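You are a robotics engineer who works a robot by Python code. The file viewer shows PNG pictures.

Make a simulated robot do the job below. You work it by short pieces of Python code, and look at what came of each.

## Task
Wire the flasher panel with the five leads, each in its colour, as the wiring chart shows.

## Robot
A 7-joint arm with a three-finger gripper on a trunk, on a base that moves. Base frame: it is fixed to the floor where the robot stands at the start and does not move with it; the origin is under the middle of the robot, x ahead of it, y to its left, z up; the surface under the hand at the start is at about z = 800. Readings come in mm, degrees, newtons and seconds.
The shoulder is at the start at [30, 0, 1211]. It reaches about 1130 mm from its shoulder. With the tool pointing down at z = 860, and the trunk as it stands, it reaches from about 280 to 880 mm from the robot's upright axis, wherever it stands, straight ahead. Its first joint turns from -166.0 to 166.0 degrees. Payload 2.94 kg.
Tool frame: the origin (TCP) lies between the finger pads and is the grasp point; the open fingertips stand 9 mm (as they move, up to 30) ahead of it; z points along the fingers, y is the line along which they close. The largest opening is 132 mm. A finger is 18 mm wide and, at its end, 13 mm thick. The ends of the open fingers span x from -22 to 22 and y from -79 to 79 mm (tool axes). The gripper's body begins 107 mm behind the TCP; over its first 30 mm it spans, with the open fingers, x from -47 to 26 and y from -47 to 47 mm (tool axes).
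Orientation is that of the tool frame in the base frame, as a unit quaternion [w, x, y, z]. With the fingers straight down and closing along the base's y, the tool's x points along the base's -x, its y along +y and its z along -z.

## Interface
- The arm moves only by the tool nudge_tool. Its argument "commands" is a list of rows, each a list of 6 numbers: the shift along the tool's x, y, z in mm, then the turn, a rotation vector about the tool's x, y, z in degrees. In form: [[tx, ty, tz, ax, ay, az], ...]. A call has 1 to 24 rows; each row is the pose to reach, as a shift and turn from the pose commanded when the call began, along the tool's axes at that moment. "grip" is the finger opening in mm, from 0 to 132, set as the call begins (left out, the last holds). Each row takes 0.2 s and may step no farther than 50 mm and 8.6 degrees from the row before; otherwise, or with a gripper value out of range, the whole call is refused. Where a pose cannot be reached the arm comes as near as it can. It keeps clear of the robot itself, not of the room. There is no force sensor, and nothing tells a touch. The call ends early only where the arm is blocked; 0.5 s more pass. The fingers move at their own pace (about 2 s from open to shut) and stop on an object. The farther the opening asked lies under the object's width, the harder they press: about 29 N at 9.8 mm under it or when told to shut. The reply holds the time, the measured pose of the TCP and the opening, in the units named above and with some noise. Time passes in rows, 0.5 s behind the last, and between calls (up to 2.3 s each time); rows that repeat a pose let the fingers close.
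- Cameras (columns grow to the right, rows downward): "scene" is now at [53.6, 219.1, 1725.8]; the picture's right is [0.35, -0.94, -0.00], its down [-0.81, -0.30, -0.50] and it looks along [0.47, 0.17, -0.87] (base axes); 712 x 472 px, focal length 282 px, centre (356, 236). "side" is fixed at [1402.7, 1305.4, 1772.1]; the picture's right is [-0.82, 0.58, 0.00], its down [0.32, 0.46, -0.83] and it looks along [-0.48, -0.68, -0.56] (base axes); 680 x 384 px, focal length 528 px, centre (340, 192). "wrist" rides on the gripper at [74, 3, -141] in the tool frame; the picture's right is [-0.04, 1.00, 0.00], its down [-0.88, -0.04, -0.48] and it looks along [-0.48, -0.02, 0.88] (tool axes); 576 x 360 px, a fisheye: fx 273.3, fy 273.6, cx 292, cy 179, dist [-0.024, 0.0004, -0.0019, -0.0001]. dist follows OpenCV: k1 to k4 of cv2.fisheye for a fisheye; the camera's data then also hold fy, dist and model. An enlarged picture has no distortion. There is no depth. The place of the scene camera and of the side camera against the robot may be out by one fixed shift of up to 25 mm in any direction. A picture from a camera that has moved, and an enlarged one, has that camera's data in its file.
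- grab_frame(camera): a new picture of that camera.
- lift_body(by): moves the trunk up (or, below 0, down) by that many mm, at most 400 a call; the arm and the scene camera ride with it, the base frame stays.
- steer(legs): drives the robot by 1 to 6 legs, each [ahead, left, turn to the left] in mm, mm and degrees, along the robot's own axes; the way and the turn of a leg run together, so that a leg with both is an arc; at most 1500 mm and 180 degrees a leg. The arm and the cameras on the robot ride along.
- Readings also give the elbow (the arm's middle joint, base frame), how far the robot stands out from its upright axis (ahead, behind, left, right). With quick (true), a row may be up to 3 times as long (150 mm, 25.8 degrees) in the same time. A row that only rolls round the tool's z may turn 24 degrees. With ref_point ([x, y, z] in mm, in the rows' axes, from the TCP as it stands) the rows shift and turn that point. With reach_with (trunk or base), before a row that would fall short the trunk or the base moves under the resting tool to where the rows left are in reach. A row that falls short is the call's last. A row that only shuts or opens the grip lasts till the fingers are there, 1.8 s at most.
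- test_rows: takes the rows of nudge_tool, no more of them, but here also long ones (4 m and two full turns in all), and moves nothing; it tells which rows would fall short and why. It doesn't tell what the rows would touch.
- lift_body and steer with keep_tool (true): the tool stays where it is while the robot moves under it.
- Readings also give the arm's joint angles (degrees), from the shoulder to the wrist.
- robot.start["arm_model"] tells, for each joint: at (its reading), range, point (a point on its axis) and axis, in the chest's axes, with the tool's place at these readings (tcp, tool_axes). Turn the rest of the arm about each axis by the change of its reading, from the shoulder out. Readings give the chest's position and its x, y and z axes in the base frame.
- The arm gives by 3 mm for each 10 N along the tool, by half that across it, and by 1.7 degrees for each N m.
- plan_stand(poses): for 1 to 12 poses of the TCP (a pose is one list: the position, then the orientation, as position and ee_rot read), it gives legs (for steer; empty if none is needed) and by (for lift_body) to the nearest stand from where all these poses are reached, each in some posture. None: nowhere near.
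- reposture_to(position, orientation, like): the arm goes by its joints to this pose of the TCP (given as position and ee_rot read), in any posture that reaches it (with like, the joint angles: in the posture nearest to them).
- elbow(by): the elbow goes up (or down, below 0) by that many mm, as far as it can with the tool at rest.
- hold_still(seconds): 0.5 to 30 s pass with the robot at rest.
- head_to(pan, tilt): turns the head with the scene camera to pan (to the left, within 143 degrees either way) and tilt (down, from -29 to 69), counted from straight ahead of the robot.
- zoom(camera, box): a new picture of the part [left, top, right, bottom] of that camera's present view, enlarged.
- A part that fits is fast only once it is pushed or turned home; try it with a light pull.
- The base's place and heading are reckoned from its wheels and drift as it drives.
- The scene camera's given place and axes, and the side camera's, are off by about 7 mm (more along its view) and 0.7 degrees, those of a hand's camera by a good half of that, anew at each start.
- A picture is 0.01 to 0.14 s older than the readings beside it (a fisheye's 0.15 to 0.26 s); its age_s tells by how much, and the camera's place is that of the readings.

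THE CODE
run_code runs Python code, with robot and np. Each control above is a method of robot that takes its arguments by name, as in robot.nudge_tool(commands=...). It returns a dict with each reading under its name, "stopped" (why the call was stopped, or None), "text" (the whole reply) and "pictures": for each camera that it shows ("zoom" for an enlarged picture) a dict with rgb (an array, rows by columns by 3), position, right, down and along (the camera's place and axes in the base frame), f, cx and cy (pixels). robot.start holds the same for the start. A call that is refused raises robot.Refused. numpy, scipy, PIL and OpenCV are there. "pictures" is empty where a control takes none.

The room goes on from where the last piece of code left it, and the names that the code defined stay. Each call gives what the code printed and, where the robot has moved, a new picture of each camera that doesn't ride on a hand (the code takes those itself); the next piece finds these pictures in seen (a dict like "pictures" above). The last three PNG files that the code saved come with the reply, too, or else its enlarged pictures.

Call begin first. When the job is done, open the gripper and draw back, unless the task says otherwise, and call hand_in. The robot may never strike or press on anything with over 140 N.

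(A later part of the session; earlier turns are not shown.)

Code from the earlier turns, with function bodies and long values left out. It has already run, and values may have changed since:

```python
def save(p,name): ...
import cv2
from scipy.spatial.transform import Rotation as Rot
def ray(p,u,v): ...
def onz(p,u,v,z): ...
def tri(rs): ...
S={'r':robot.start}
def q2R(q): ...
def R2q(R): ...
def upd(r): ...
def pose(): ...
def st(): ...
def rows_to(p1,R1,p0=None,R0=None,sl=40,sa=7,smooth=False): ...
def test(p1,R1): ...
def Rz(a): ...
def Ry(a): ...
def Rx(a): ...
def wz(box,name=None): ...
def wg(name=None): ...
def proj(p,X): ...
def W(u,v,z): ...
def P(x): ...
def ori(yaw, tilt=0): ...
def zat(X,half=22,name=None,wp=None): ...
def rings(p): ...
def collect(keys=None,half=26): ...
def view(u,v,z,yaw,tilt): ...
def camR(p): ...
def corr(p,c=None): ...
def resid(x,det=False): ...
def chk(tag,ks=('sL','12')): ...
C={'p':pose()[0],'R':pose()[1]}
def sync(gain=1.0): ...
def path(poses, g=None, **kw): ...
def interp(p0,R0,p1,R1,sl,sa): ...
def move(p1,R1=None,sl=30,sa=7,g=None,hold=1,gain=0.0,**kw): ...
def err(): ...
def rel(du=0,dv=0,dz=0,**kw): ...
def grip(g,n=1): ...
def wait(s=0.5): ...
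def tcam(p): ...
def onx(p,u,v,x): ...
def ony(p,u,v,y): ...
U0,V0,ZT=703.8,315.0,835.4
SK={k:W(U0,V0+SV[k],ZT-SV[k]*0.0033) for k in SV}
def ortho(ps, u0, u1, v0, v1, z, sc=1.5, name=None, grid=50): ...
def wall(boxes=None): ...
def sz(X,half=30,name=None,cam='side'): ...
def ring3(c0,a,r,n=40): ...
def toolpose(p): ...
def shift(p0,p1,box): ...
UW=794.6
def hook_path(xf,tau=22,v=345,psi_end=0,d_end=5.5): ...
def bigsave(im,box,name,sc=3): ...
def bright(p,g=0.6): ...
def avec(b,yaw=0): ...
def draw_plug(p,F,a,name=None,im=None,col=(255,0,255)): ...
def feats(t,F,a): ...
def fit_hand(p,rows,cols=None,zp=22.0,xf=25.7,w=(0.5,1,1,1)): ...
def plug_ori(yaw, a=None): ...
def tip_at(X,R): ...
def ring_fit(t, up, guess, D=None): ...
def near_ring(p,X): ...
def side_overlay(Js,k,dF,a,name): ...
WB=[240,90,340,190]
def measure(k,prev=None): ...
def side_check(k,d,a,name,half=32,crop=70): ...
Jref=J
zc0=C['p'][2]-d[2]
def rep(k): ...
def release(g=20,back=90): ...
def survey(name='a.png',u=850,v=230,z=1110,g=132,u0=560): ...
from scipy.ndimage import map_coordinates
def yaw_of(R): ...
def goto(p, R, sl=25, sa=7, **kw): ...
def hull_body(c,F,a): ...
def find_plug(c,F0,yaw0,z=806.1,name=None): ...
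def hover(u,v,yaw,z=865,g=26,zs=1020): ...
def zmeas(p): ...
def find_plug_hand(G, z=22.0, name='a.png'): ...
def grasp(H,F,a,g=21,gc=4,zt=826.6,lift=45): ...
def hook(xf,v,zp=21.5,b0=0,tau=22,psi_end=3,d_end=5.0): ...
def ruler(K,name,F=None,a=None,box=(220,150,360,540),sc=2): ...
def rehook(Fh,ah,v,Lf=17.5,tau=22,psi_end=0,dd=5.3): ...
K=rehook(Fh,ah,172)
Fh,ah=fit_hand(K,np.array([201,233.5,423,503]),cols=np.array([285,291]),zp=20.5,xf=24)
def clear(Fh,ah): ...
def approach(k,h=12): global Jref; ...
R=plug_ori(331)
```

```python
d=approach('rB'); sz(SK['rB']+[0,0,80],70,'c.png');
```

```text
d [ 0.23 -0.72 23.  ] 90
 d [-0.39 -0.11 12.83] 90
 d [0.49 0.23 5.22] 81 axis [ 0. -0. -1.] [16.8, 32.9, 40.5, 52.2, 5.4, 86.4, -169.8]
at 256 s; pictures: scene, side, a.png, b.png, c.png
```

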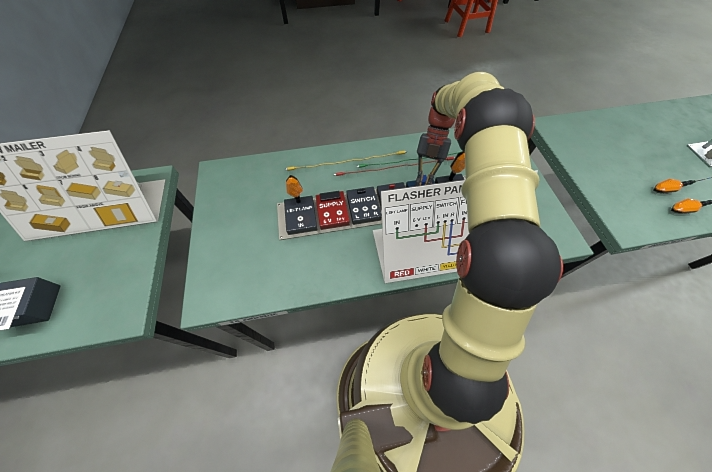

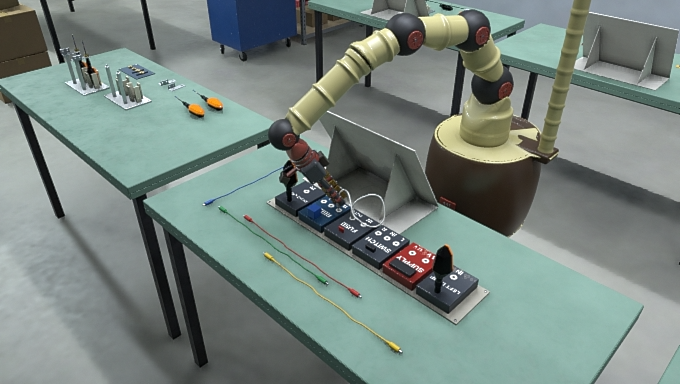

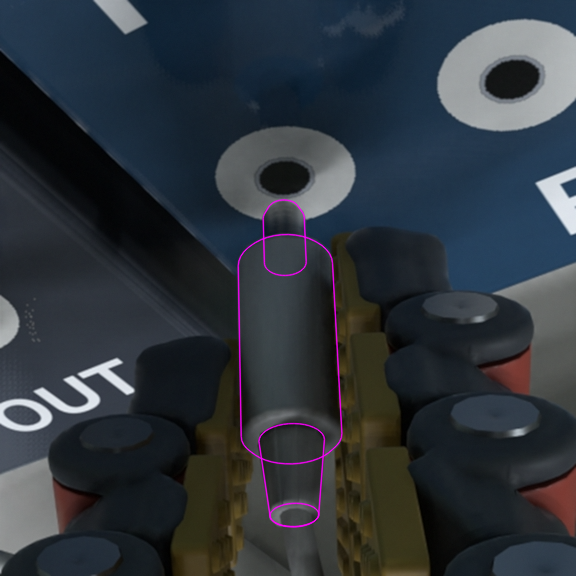

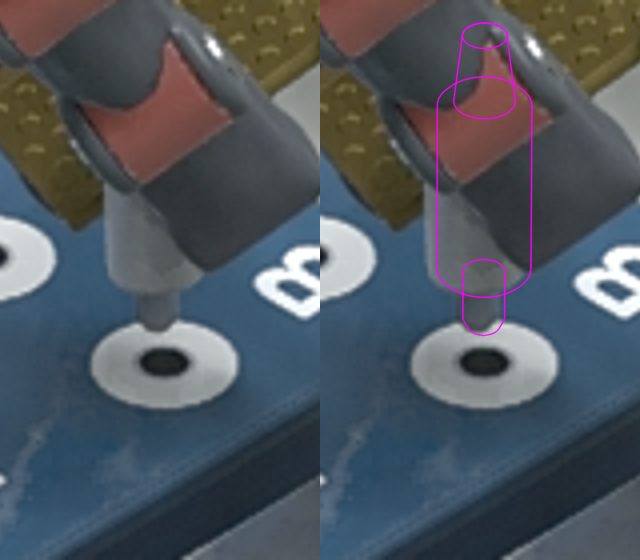

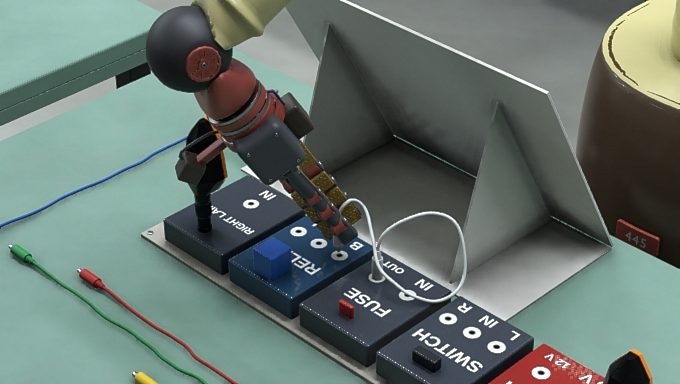

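```python
def adjust(dr=0,db=0):
    global Fh,ah
    tip=Fh+9*ah; o=tcam({})['position']; tip=tip+dr*(tip-o)/np.linalg.norm(tip-o)
    b=np.degrees(np.arctan2(ah[2],ah[0]))+db; a=avec(b); a[1]=ah[1]; ah=a/np.linalg.norm(a); Fh=tip-9*ah
    if db:
        tipw=C['p']+C['R']@tip; w=C['R']@ah; R=Rot.from_rotvec(np.cross(w,[0,0,-1.])).as_matrix()@C['R']; move(tipw-R@tip,R); wait()
def insert(k,maxlag=8.0):
    global zc0
    J,d,n,a,X=measure(k); move(C['p']-d*[0.8,0.8,1]+[0,0,2],sl=2); wait()
    J,d,n,a,X=measure(k); print(' d',P(d),n); zc0=C['p'][2]-d[2]
    if np.linalg.norm(d[:2])>1.3:
        move(C['p']-d*[0.7,0.7,0],sl=2); wait(); J,d,n,a,X=measure(k); print(' d',P(d),n); zc0=C['p'][2]-d[2]
    move(np.r_[(C['p']-d*0.6)[:2],zc0-1.8],sl=2); wait()
    last=None
    for i in range(9):
        J,d,n,a,X=rep(k); lag=d[2]-(C['p'][2]-zc0)
        if lag>maxlag or np.linalg.norm(d[:2])>2.0: print(' CHECK'); break
        if last is not None and d[2]<-7.6 and abs(d[2]-last)<0.25: print(' bottomed'); break
        last=d[2]
        move(C['p']+[0,0,-2.5 if d[2]>-7.6 else -1.8],sl=1.25,hold=1); wait()
    draw_plug(tcam(J),Fh,ah,'a.png'); side_check(k,d,a,'b.png'); return d
import builtins
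_move=move
def move(*a,**k):
    import io,contextlib
    s=io.StringIO()
    try:
        with contextlib.redirect_stdout(s): return _move(*a,**k)
    finally:
        t=s.getvalue()
        if 'STOPPED' in t or (t and np.linalg.norm(err()[0])>9): print(t)
adjust(-1.1,1.5)
d=insert('rB')
```

```text
d [0.13 0.2  2.44] 82
cmd -1.8 [ 0.11 -0.01 -0.81] 67 [-0.57  0.25  0.02] [0.18 0.28 0.98] 11.4
cmd -4.3 [ 0.18 -0.   -2.73] 60 [-1.21  0.07  0.12] [0.22 0.29 0.95] 11.4
cmd -6.8 [ 0.04  0.09 -4.63] 55 [ 0.28 -0.63  0.72] [0.39 0.31 0.94] 11.4
cmd -9.3 [-0.27  0.32 -7.59] 50 [-0.47  0.23  1.42] [0.58 0.2  0.92] 11.4
cmd -11.8 [-0.27  0.31 -9.54] 44 [ 0.5  -0.06  1.72] [0.74 0.21 0.86] 11.4
cmd -13.6 [-0.11  0.17 -9.71] 46 [ 0.48 -0.16  3.12] [0.79 0.2  0.86] 11.4
 bottomed
at 269 s; pictures: scene, side, a.png, b.png
```

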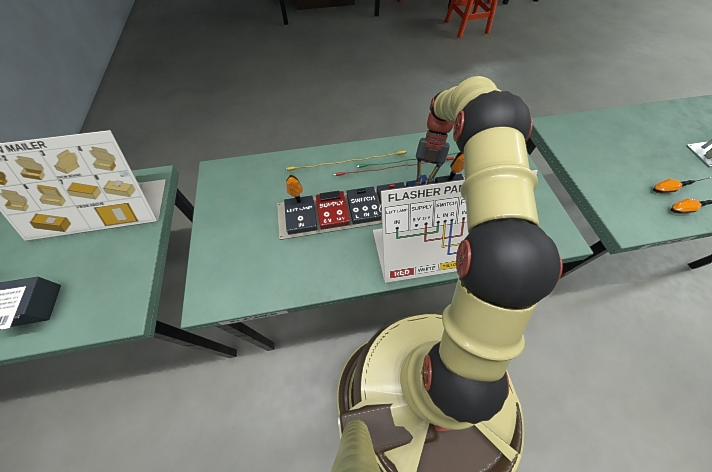

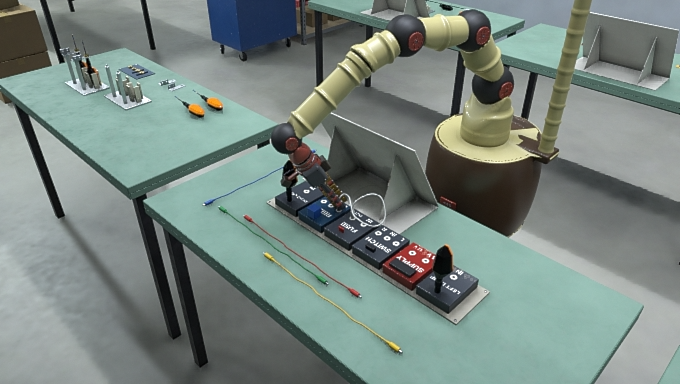

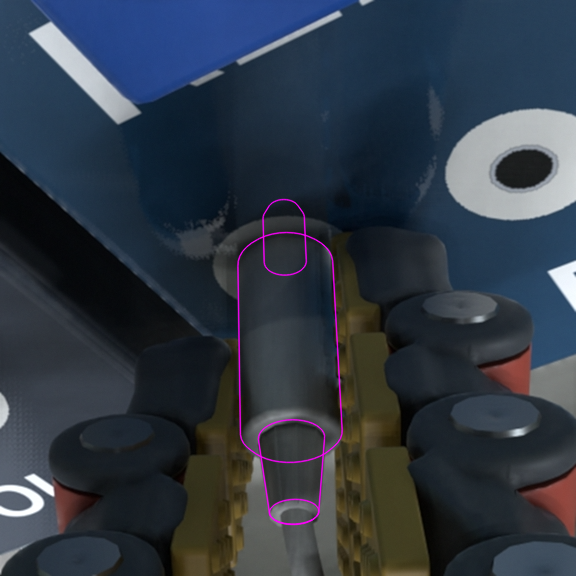

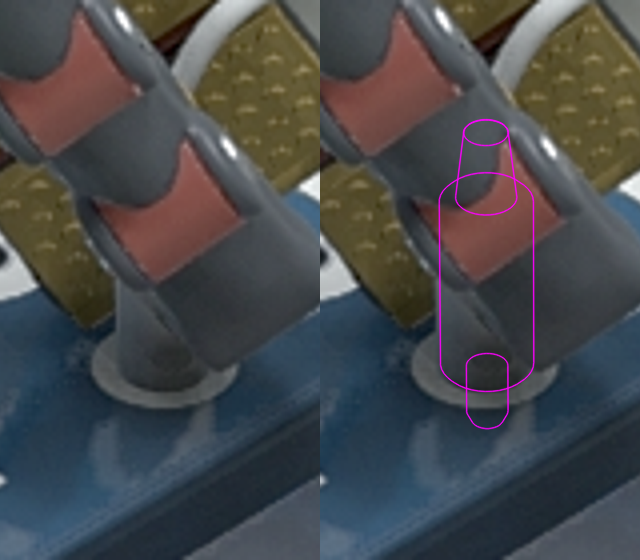

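```python
def finish(k,d,g=19,back=100):
    z=d[2]
    move(np.r_[C['p'][:2],zc0+z+1.5],sl=1.5); wait(); J,d2,n,a,X=rep(k)
    if d2[2]-z>0.6: raise RuntimeError('came up on the pull')
    move(np.r_[C['p'][:2],zc0+z-0.6],sl=1.5); release(g,back)
finish('rB',d)
ps=survey(u=880,z=1130); sz(W(720,180,860),50,'b.png');
```

```text
cmd -8.2 [-0.12  0.17 -9.72] 45 [ 0.28 -0.12 -2.26] [0.75 0.2  0.85] 11.4
at 284 s; pictures: scene, side, a.png, b.png
```

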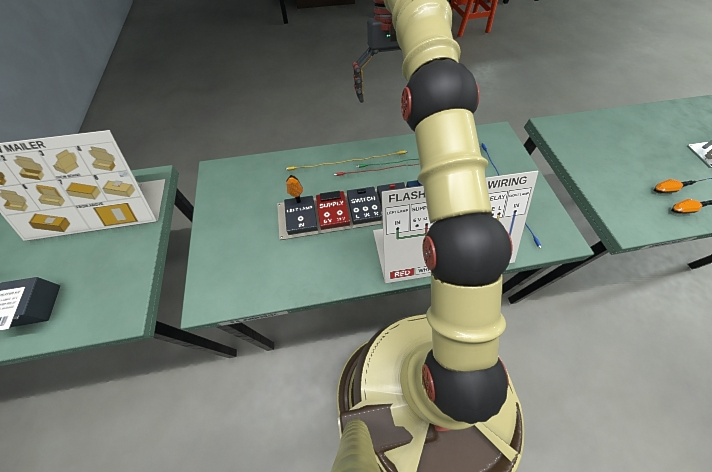

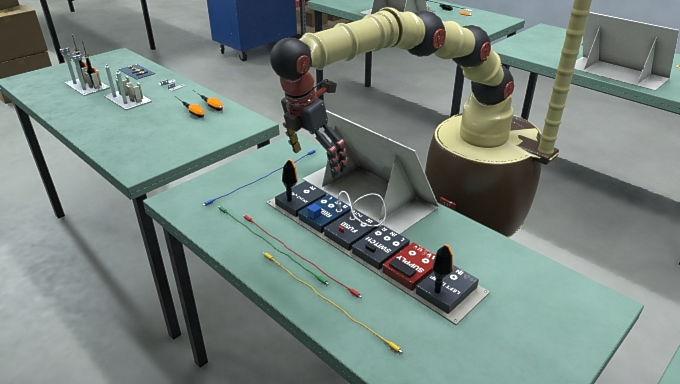

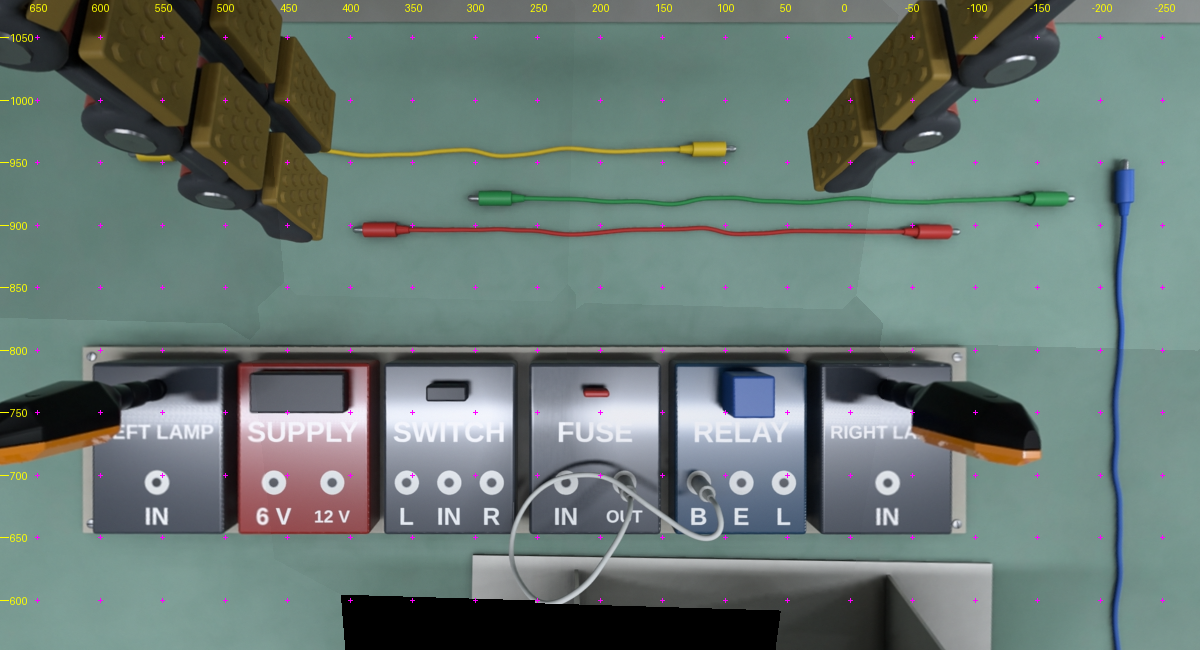

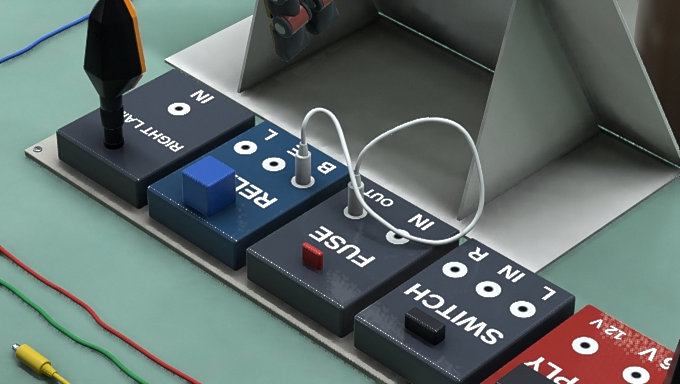

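```python
XF=25.3
H,F,a=hover(896,-81,270,g=22); st(); sz(F,40,'b.png');
```

```text
plug [894.06 -78.19 806.1 ] 269.0178488952929 q 0.5136880874633789
t 291.0 p [889.0, 117.2, 862.8] q [0.001, 0.772, -0.635, 0.001] open 21.9 J [23.3, 52.5, 24.1, 36.7, 0.0, 66.4, -114.0] elb [496.6, 205.8, 1262.1] base [71.6, 289.2, 10.4] stop None
at 291 s; pictures: scene, side, a.png, b.png
```

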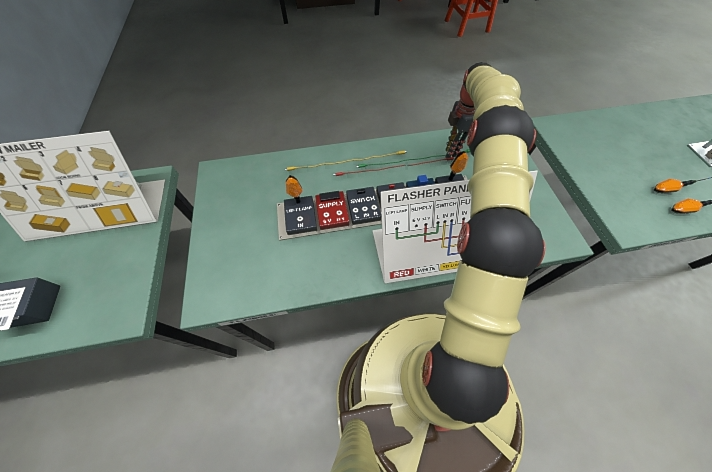

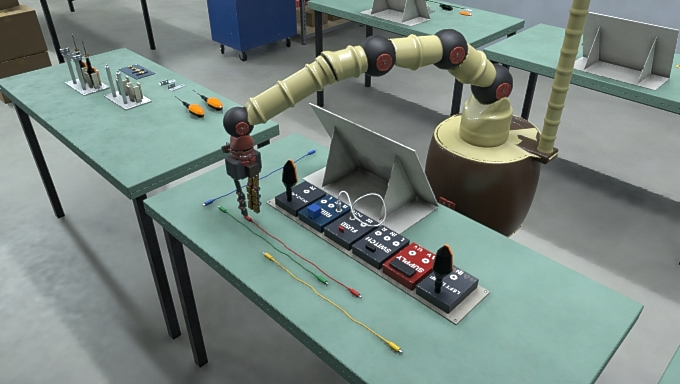

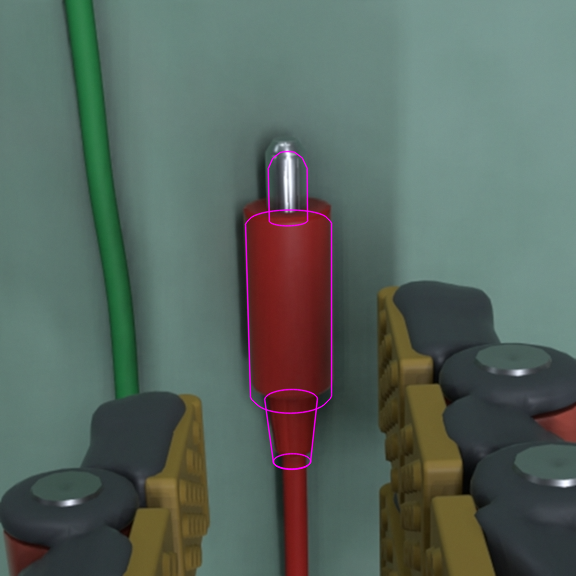

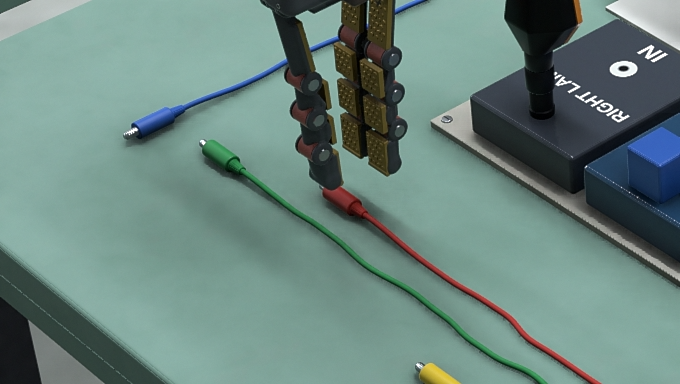

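```python
from scipy.optimize import minimize
_find=find_plug
def find_plug(c,F0,yaw0,z=806.1,name=None,coarse=True):
    if coarse: F,a,q=_find(c,F0,yaw0,z)
    else: F=np.r_[F0[:2],z]; a=W(np.cos(np.radians(yaw0)),np.sin(np.radians(yaw0)),0)
    im=cv2.GaussianBlur(np.asarray(c['rgb']).astype(np.float32),(0,0),1.0); lab=np.log(im+12); ch=lab-lab.mean(2,keepdims=True)
    uv=proj(c,F-10*a).astype(int); fg=np.median(ch[uv[1]-25:uv[1]+25,uv[0]-14:uv[0]+14].reshape(-1,3),0); bg=np.median(ch[10:120].reshape(-1,3),0)
    w=fg-bg; s=((ch-bg)@w)/(w@w); sm=cv2.GaussianBlur(np.clip(s*1.6,0,1).astype(np.float32),(0,0),1.2)
    def mk(x): a=np.array([np.cos(x[2]),np.sin(x[2]),0]); return np.array([x[0],x[1],z])+13*a,a
    def cost(x):
        F,a=mk(x); h=hull_body(c,F,a); h=np.r_[h,h[:1]]; dl=np.r_[0,np.cumsum(np.linalg.norm(np.diff(h,axis=0),axis=1))]; t=np.linspace(0,dl[-1],300,endpoint=False)
        q=np.c_[np.interp(t,dl,h[:,0]),np.interp(t,dl,h[:,1])]; tg=np.roll(q,-1,0)-np.roll(q,1,0); nn=np.c_[tg[:,1],-tg[:,0]]; nn/=np.linalg.norm(nn,axis=1)[:,None]; nn*=np.sign(((q-q.mean(0))*nn).sum(1))[:,None]
        wt=np.where(q[:,1]<q[:,1].min()+25,3.0,1.0)
        return -np.average(map_coordinates(sm,(q-3*nn).T[::-1],order=1)-map_coordinates(sm,(q+3*nn).T[::-1],order=1),weights=wt)
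    M=F-13*a; th=np.arctan2(a[1],a[0]); nrm=np.array([-a[1],a[0],0])
    x0=min((np.r_[(M+a*i+nrm*j)[:2],th] for i in np.arange(-4,4.1,0.5) for j in (-0.7,0,0.7)),key=cost)
    s=minimize(cost,x0,method='Nelder-Mead',options=dict(initial_simplex=x0+np.r_[np.zeros((1,3)),np.diag([0.4,0.4,0.02])],xatol=0.01,fatol=1e-4))
    F,a=mk(s.x)
    if name: draw_plug(c,F,a,name)
    return F,a,-s.fun
F,a,q=find_plug(corr(H),F,270,name='a.png'); print(P(F),P(a),q)
```

```text
[894.16 -80.17 806.1 ] [-0.01 -1.    0.  ] 0.6403664923617961
at 291 s; pictures: a.png
```

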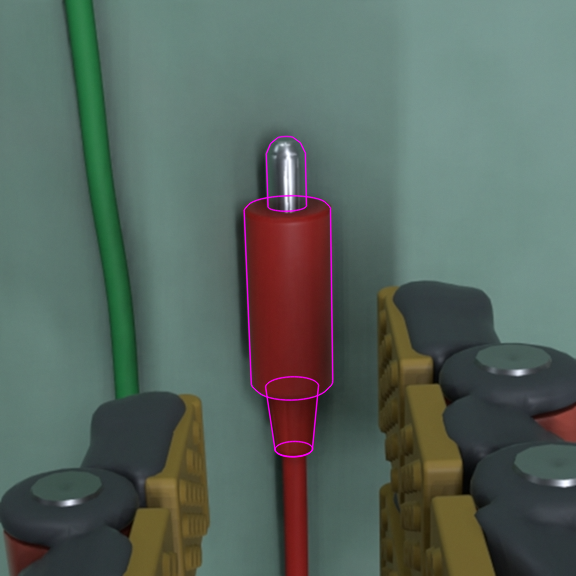

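```python
G,Fg=grasp(H,F,a,g=17,gc=7.5,zt=826.2); sz(pose()[0]-[0,0,25],40,'b.png');
```

```text
off [-0.62  1.25  0.01] z 836.9 q 0.57
 off [0.08 0.35 0.  ] z 830.8 q 0.59
 z 829.3 827.4 [-2.4 -0.5 -0.7]
 open 11.9 828.1
 lifted 6 11.9 [-0.12  0.1   0.99]
 lifted 11.9 [-0.15  0.04  0.94]
 in hand [24.93  0.11 22.  ] q 0.4
at 302 s; pictures: scene, side, a.png, b.png
```

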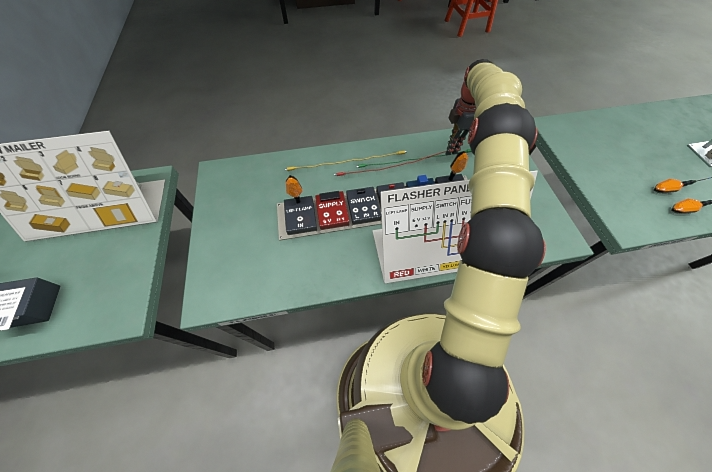

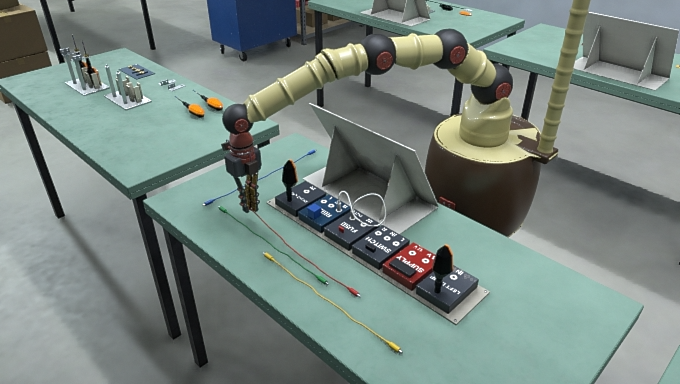

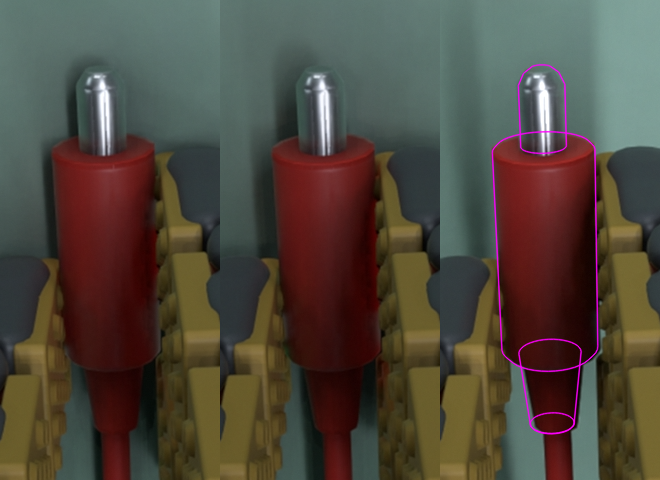

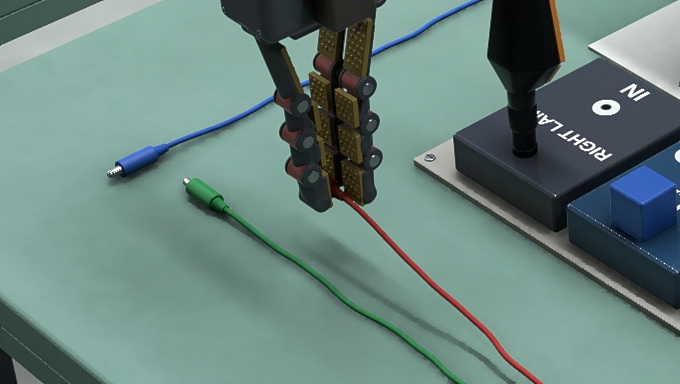

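```python
move(W(890,-20,950),ori(265,0),sl=15); move(W(865,110,950),ori(220,0),sl=15,sa=6); move(W(850,172,905),ori(180,15),sl=12,sa=6)
K=hook(24.9,172,psi_end=-4,d_end=5.5); st(); ruler(K,'a.png'); sz(pose()[0]-[0,0,25],70,'b.png');
```

```text
off [ 0.07 -0.64  1.18] [ 0.87 -1.56 -0.  ]
 opening 12.0 [ 2.25 -1.28  1.5 ]
 opening 11.7
t 322.5 p [758.4, 321.8, 906.6] q [0.188, -0.094, 0.978, 0.017] open 11.7 J [9.6, 7.6, 48.4, 80.0, 9.7, 22.6, -18.5] elb [336.3, 296.4, 1424.8] base [71.6, 289.2, 10.4] stop None
at 323 s; pictures: scene, side, a.png, b.png
```

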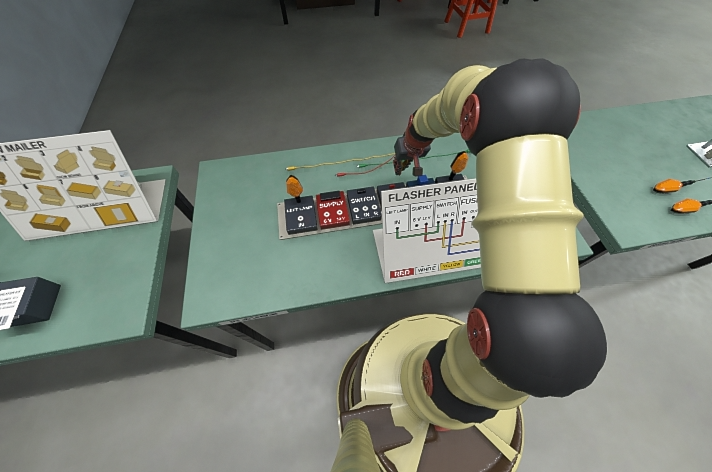

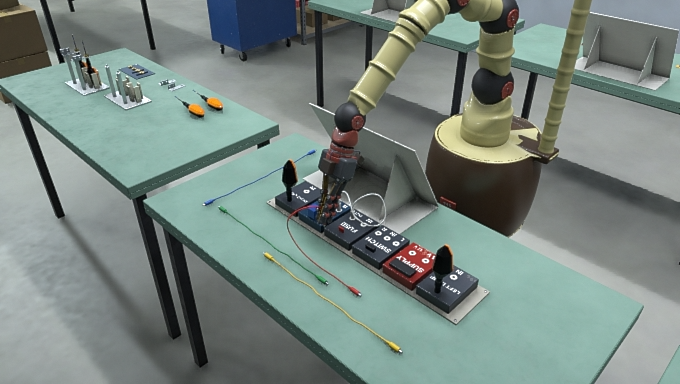

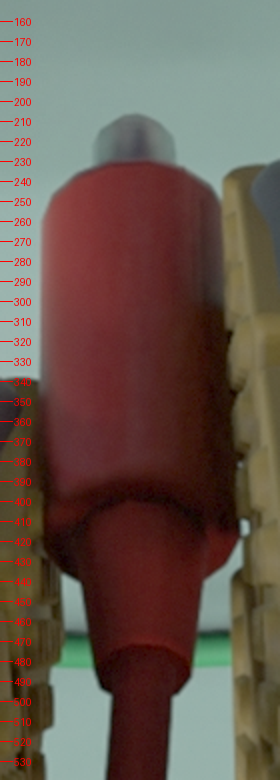

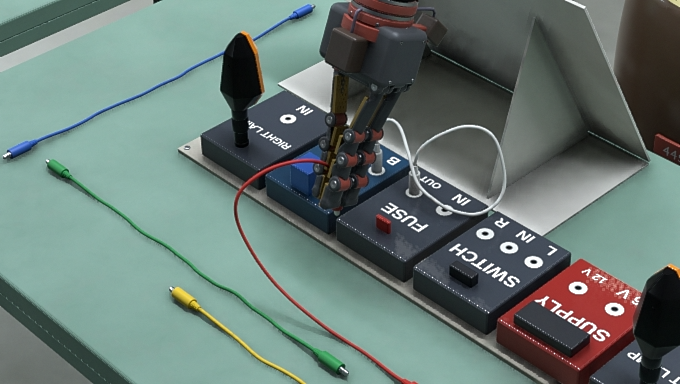

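```python
Fh,ah=fit_hand(K,np.array([206.5,230,398,472]),cols=np.array([286.5,290]),zp=21.8,xf=24.9); print(clear(Fh,ah)); ruler(K,'a.png',Fh,ah)
move(tip_at(W(820,200,900),plug_ori(190)),plug_ori(190),sl=15,sa=6)
move(tip_at(W(810,215,900),plug_ori(265)),plug_ori(265),sl=15,sa=6)
move(tip_at(W(775,227,890),plug_ori(338)),plug_ori(338),sl=15,sa=6); wait(); st()
Q1=wz([170,40,330,200],'b.png'); Q2=sz(SK['fI']+[0,0,30],36,'c.png')
```

```text
fit [14.94 38.32 65.02 -0.02 -0.65] res [-0.57  0.29  0.35 -0.37 -0.16 -0.01 -0.22  0.02 -0.02] pivot [ 7.17  0.19 21.64]
6.737096063775637
t 330.9 p [721.9, 369.3, 938.8] q [-0.013, 0.972, -0.094, -0.217] open 11.7 J [6.1, 31.8, 38.3, 47.3, 5.7, 86.7, -166.2] elb [441.4, 319.7, 1338.6] base [71.6, 289.3, 10.4] stop None
at 331 s; pictures: scene, side, a.png, b.png, c.png
```

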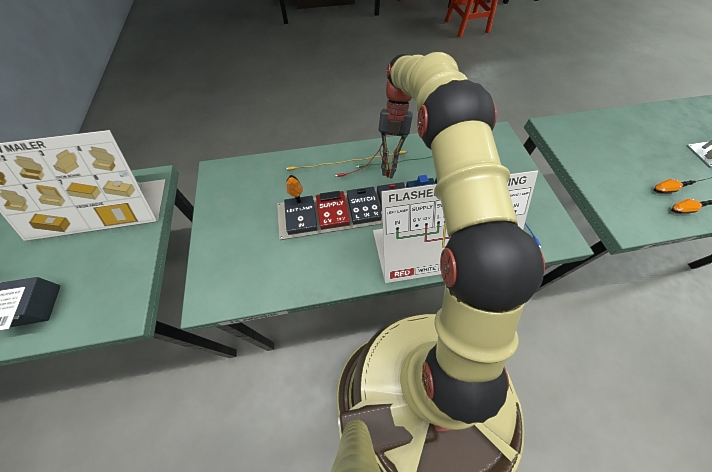

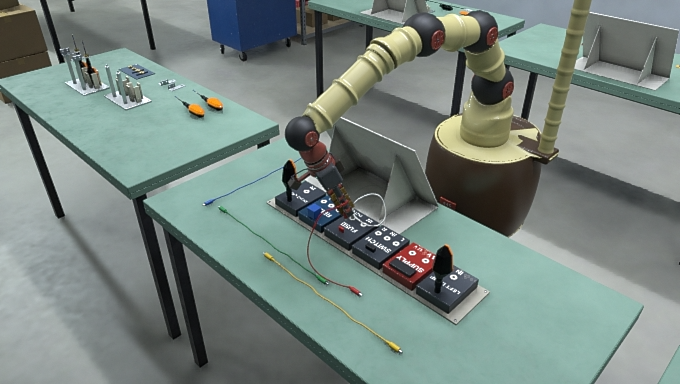

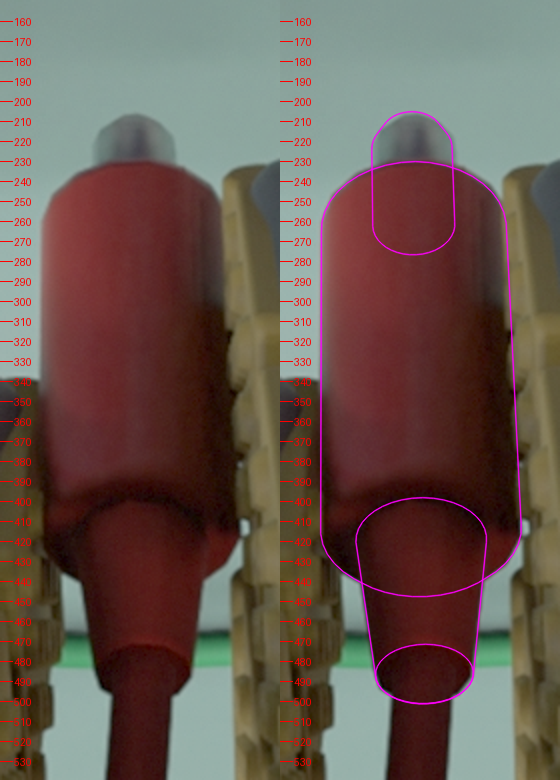

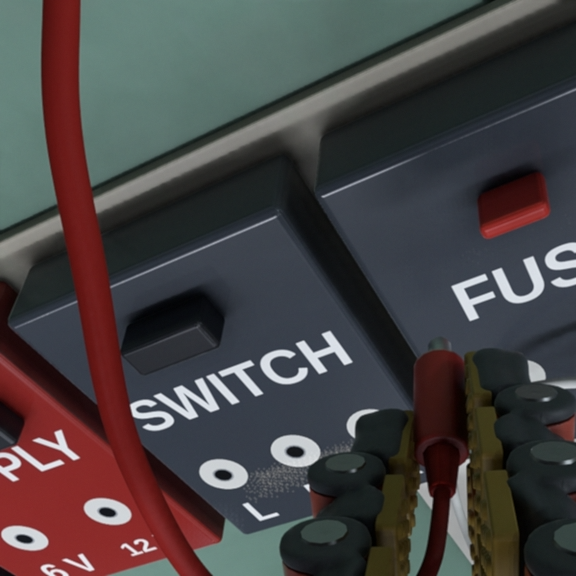

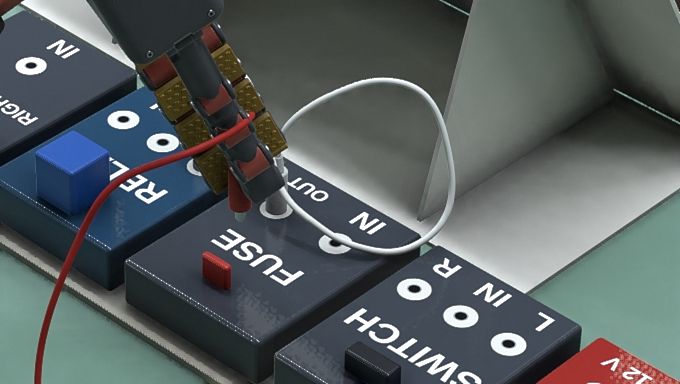

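```python
R=C['R']; move(tip_at(W(738,229,880),R),R,sl=10); move(tip_at(W(735,229,845),R),R,sl=7); wait()
J=wz(WB,'a.png'); pt,Rt=toolpose(J); print(P(pt+Rt@(Fh+9*ah)),err())
Q1=wz([200,60,400,260],'b.png'); Q2=sz(SK['fI']+[0,0,30],36,'c.png')
```

```text
[736.91 227.24 844.6 ] (array([ 1.49, -1.42, -2.14]), array([-0.19,  0.19,  0.18]))
at 334 s; pictures: scene, side, a.png, b.png, c.png
```

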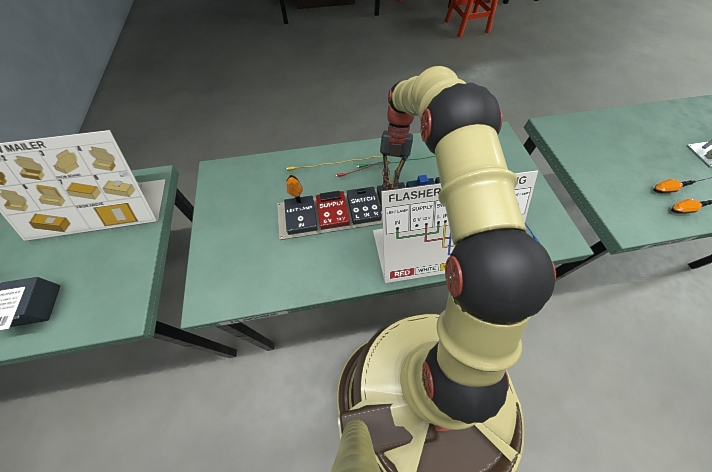

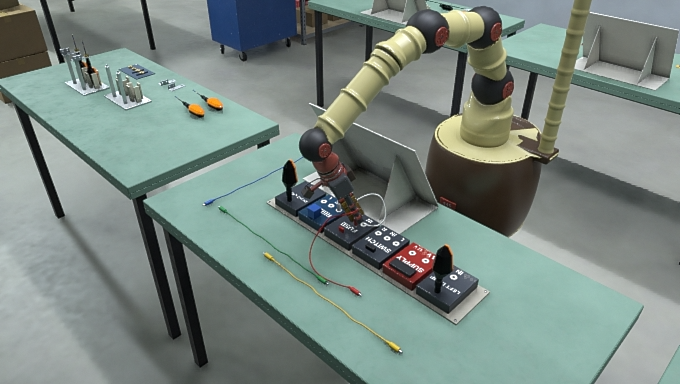

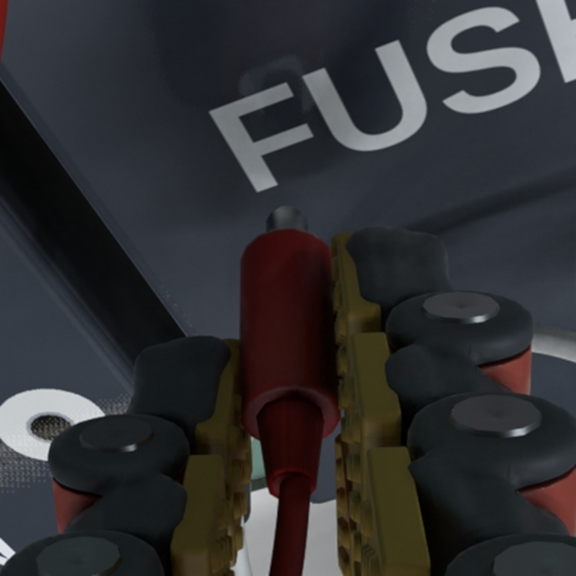

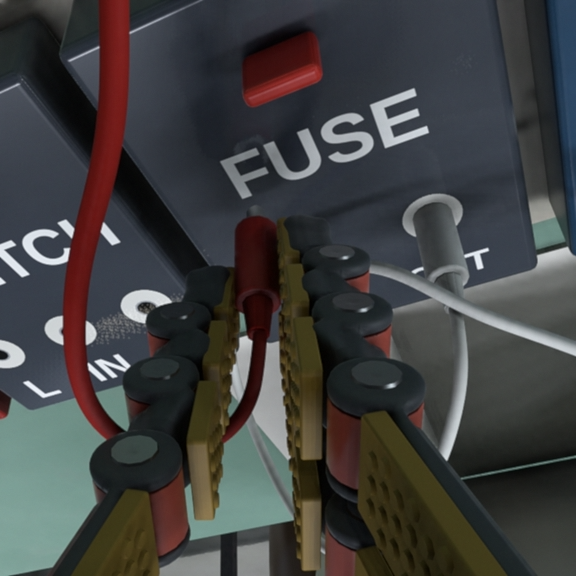

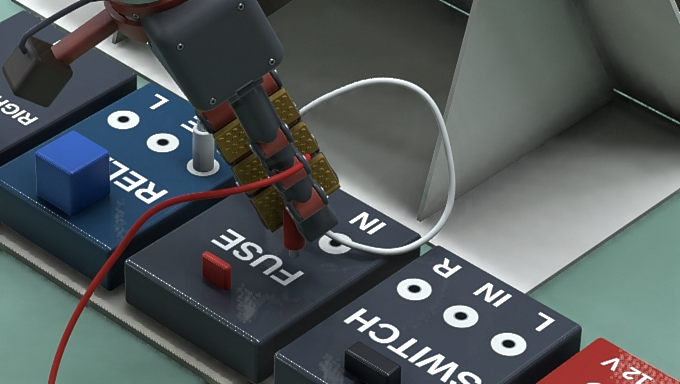

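```python
rel(du=-6,dv=4,dz=-7,sl=3); wait(); J=wz(WB); pt,Rt=toolpose(J); print(P(pt+Rt@(Fh+9*ah)),err())
rel(du=-52,sl=4); wait(); sz(SK['fI']+[0,0,30],36,'a.png')
rel(du=14,dz=1,sl=4); move(tip_at(SK['fI']+[0,0,22],R),R,sl=5); wait()
J=wz(WB,'b.png'); sz(SK['fI']+[0,0,30],36,'c.png');
```

```text
[729.82 229.86 837.99] (array([ 1.1 , -0.52, -0.64]), array([-0.19,  0.19,  0.18]))
at 344 s; pictures: scene, side, a.png, b.png, c.png
```

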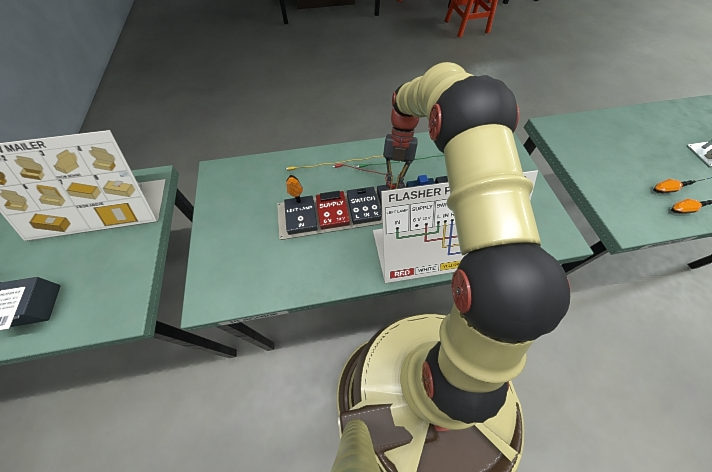

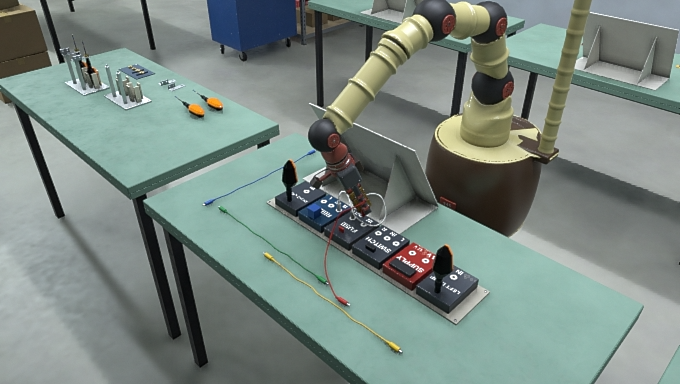

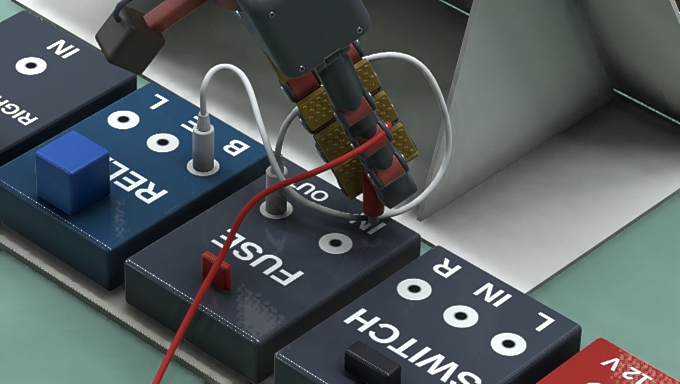

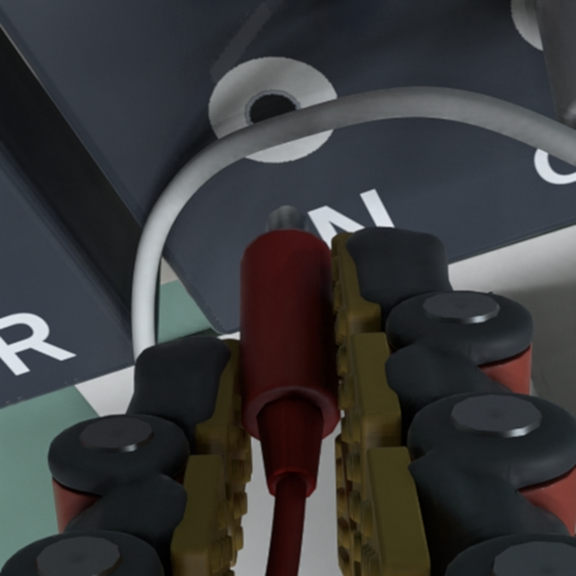

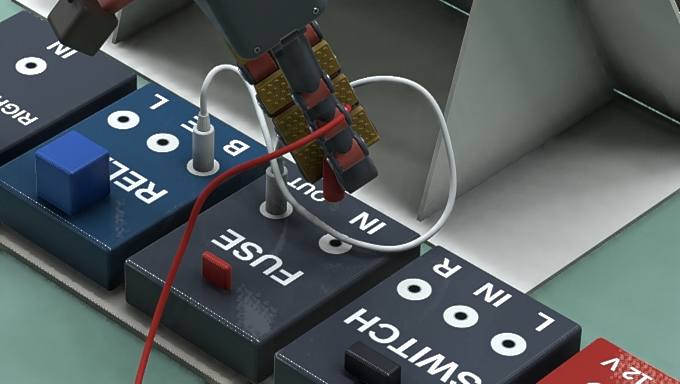

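```python
J,d,n,a,X=measure('fI'); print(P(d),n)
move(C['p']-d+W(-12,0,20),sl=5); rel(dz=-16.5,sl=4); wait(); 
J,d,n,a,X=measure('fI'); print(P(d),n)
move(C['p']-d+[0,0,2.5],sl=3); wait()
J,d,n,a,X=measure('fI'); print(P(d),n); Jref=J; draw_plug(tcam(J),Fh,ah,'a.png'); side_check('fI',d,a,'b.png');
```

```text
[-0.15 -1.26 21.04] 74
[-11.35  -0.4    4.24] 73
[0.04 0.65 1.81] 53
at 349 s; pictures: scene, side, a.png, b.png
```

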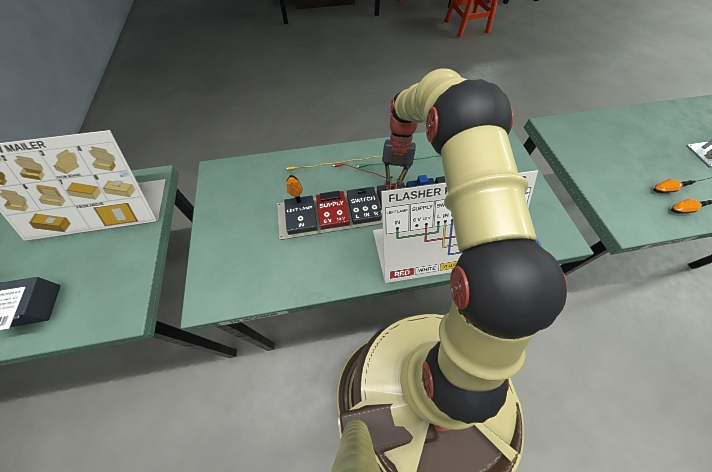

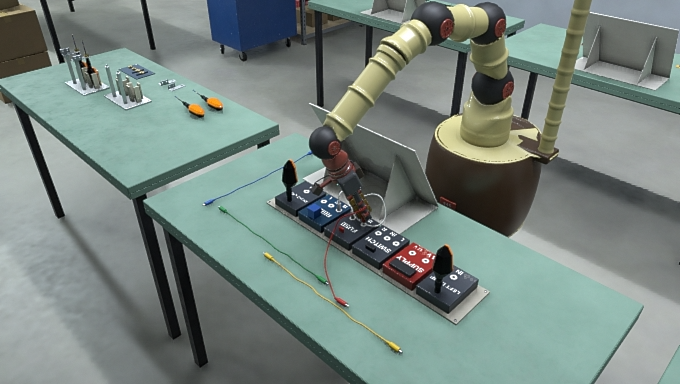

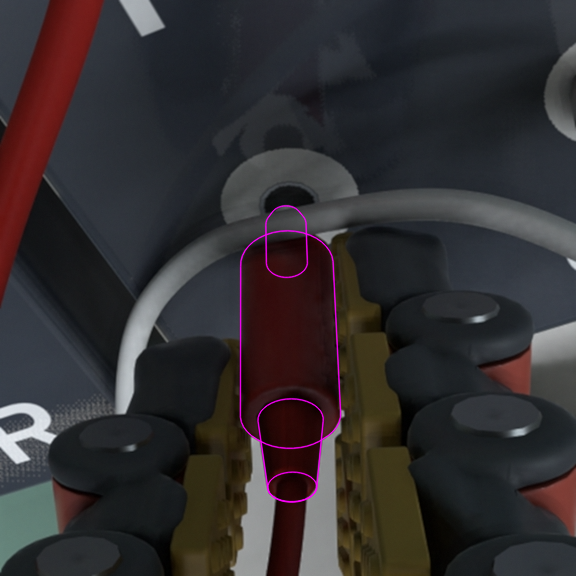

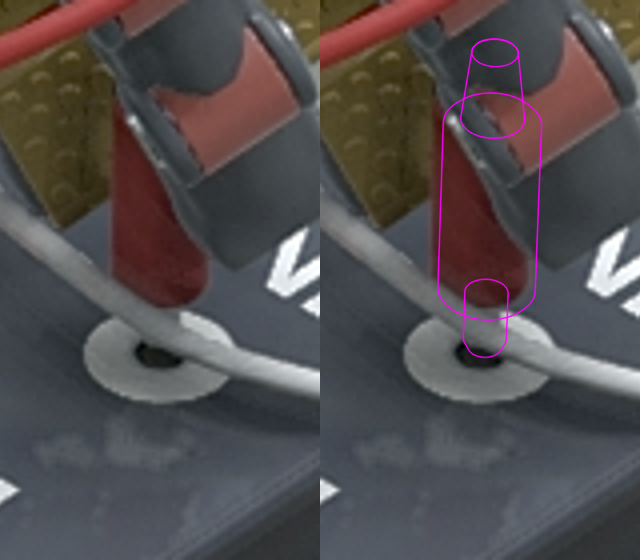

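```python
adjust(-1.2,0)
d=insert('fI')
```

```text
d [ 0.38 -0.66  2.27] 55
cmd -1.8 [ 0.08  0.29 -1.23] 46 [ 0.44 -0.49  0.59] [0.05 0.06 0.94] 11.7
cmd -4.3 [-0.03  0.27 -2.67] 43 [ 0.99 -0.8   0.09] [-0.04  1.01  0.89] 11.7
cmd -6.8 [-0.17  0.36 -4.48] 42 [ 0.6  -0.73  2.09] [-0.36  0.12  0.82] 11.7
cmd -9.3 [-0.21  0.39 -5.45] 40 [ 1.58 -0.92  2.99] [-0.36  0.15  0.82] 11.7
cmd -11.8 [-0.27  0.37 -9.25] 32 [ 0.86 -1.49  2.29] [-0.34  0.38  0.75] 11.7
cmd -13.6 [-0.52  0.51 -9.94] 30 [ 0.86 -1.49  3.69] [-0.31  0.38  0.75] 11.7
cmd -15.4 [-0.31  0.37 -9.67] 31 [ 1.07 -1.43  5.49] [-0.2   0.35  0.75] 11.7
cmd -17.2 [-0.37  0.41 -9.75] 31 [ 1.17 -1.45  7.29] [-0.15  0.39  0.74] 11.7
 bottomed
at 360 s; pictures: scene, side, a.png, b.png
```

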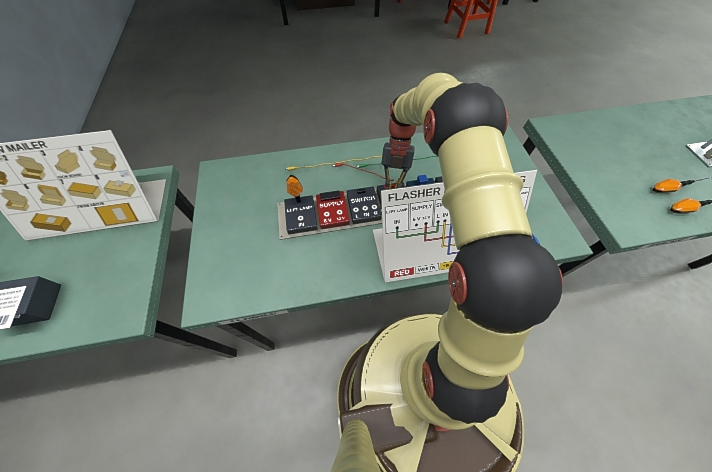

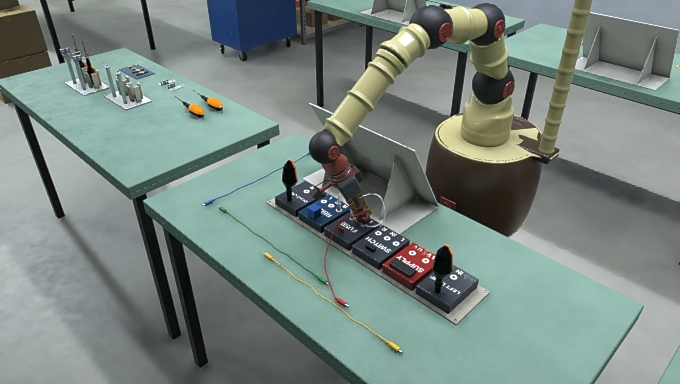

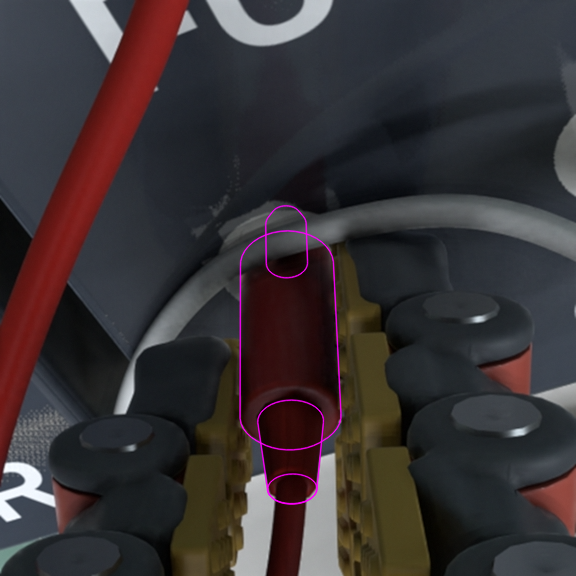

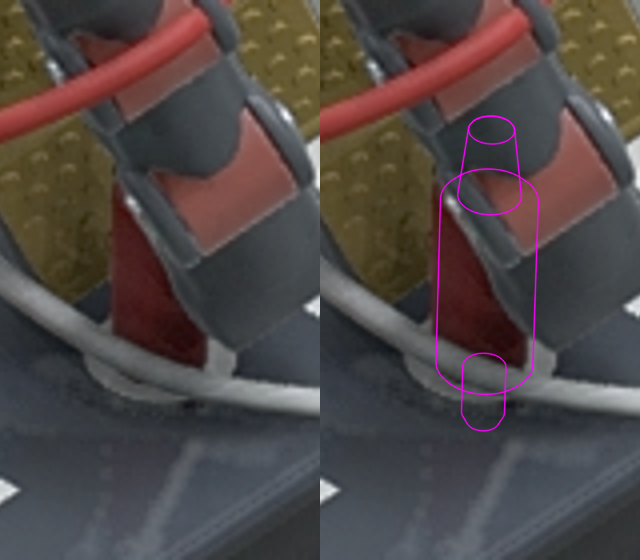

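```python
finish('fI',d)
ps=survey(u=880,z=1130); sz(W(760,260,850),65,'b.png');
```

```text
cmd -8.2 [-0.37  0.45 -9.81] 31 [ 0.86 -1.49 -1.66] [-0.35  0.41  0.75] 11.7
at 376 s; pictures: scene, side, a.png, b.png
```

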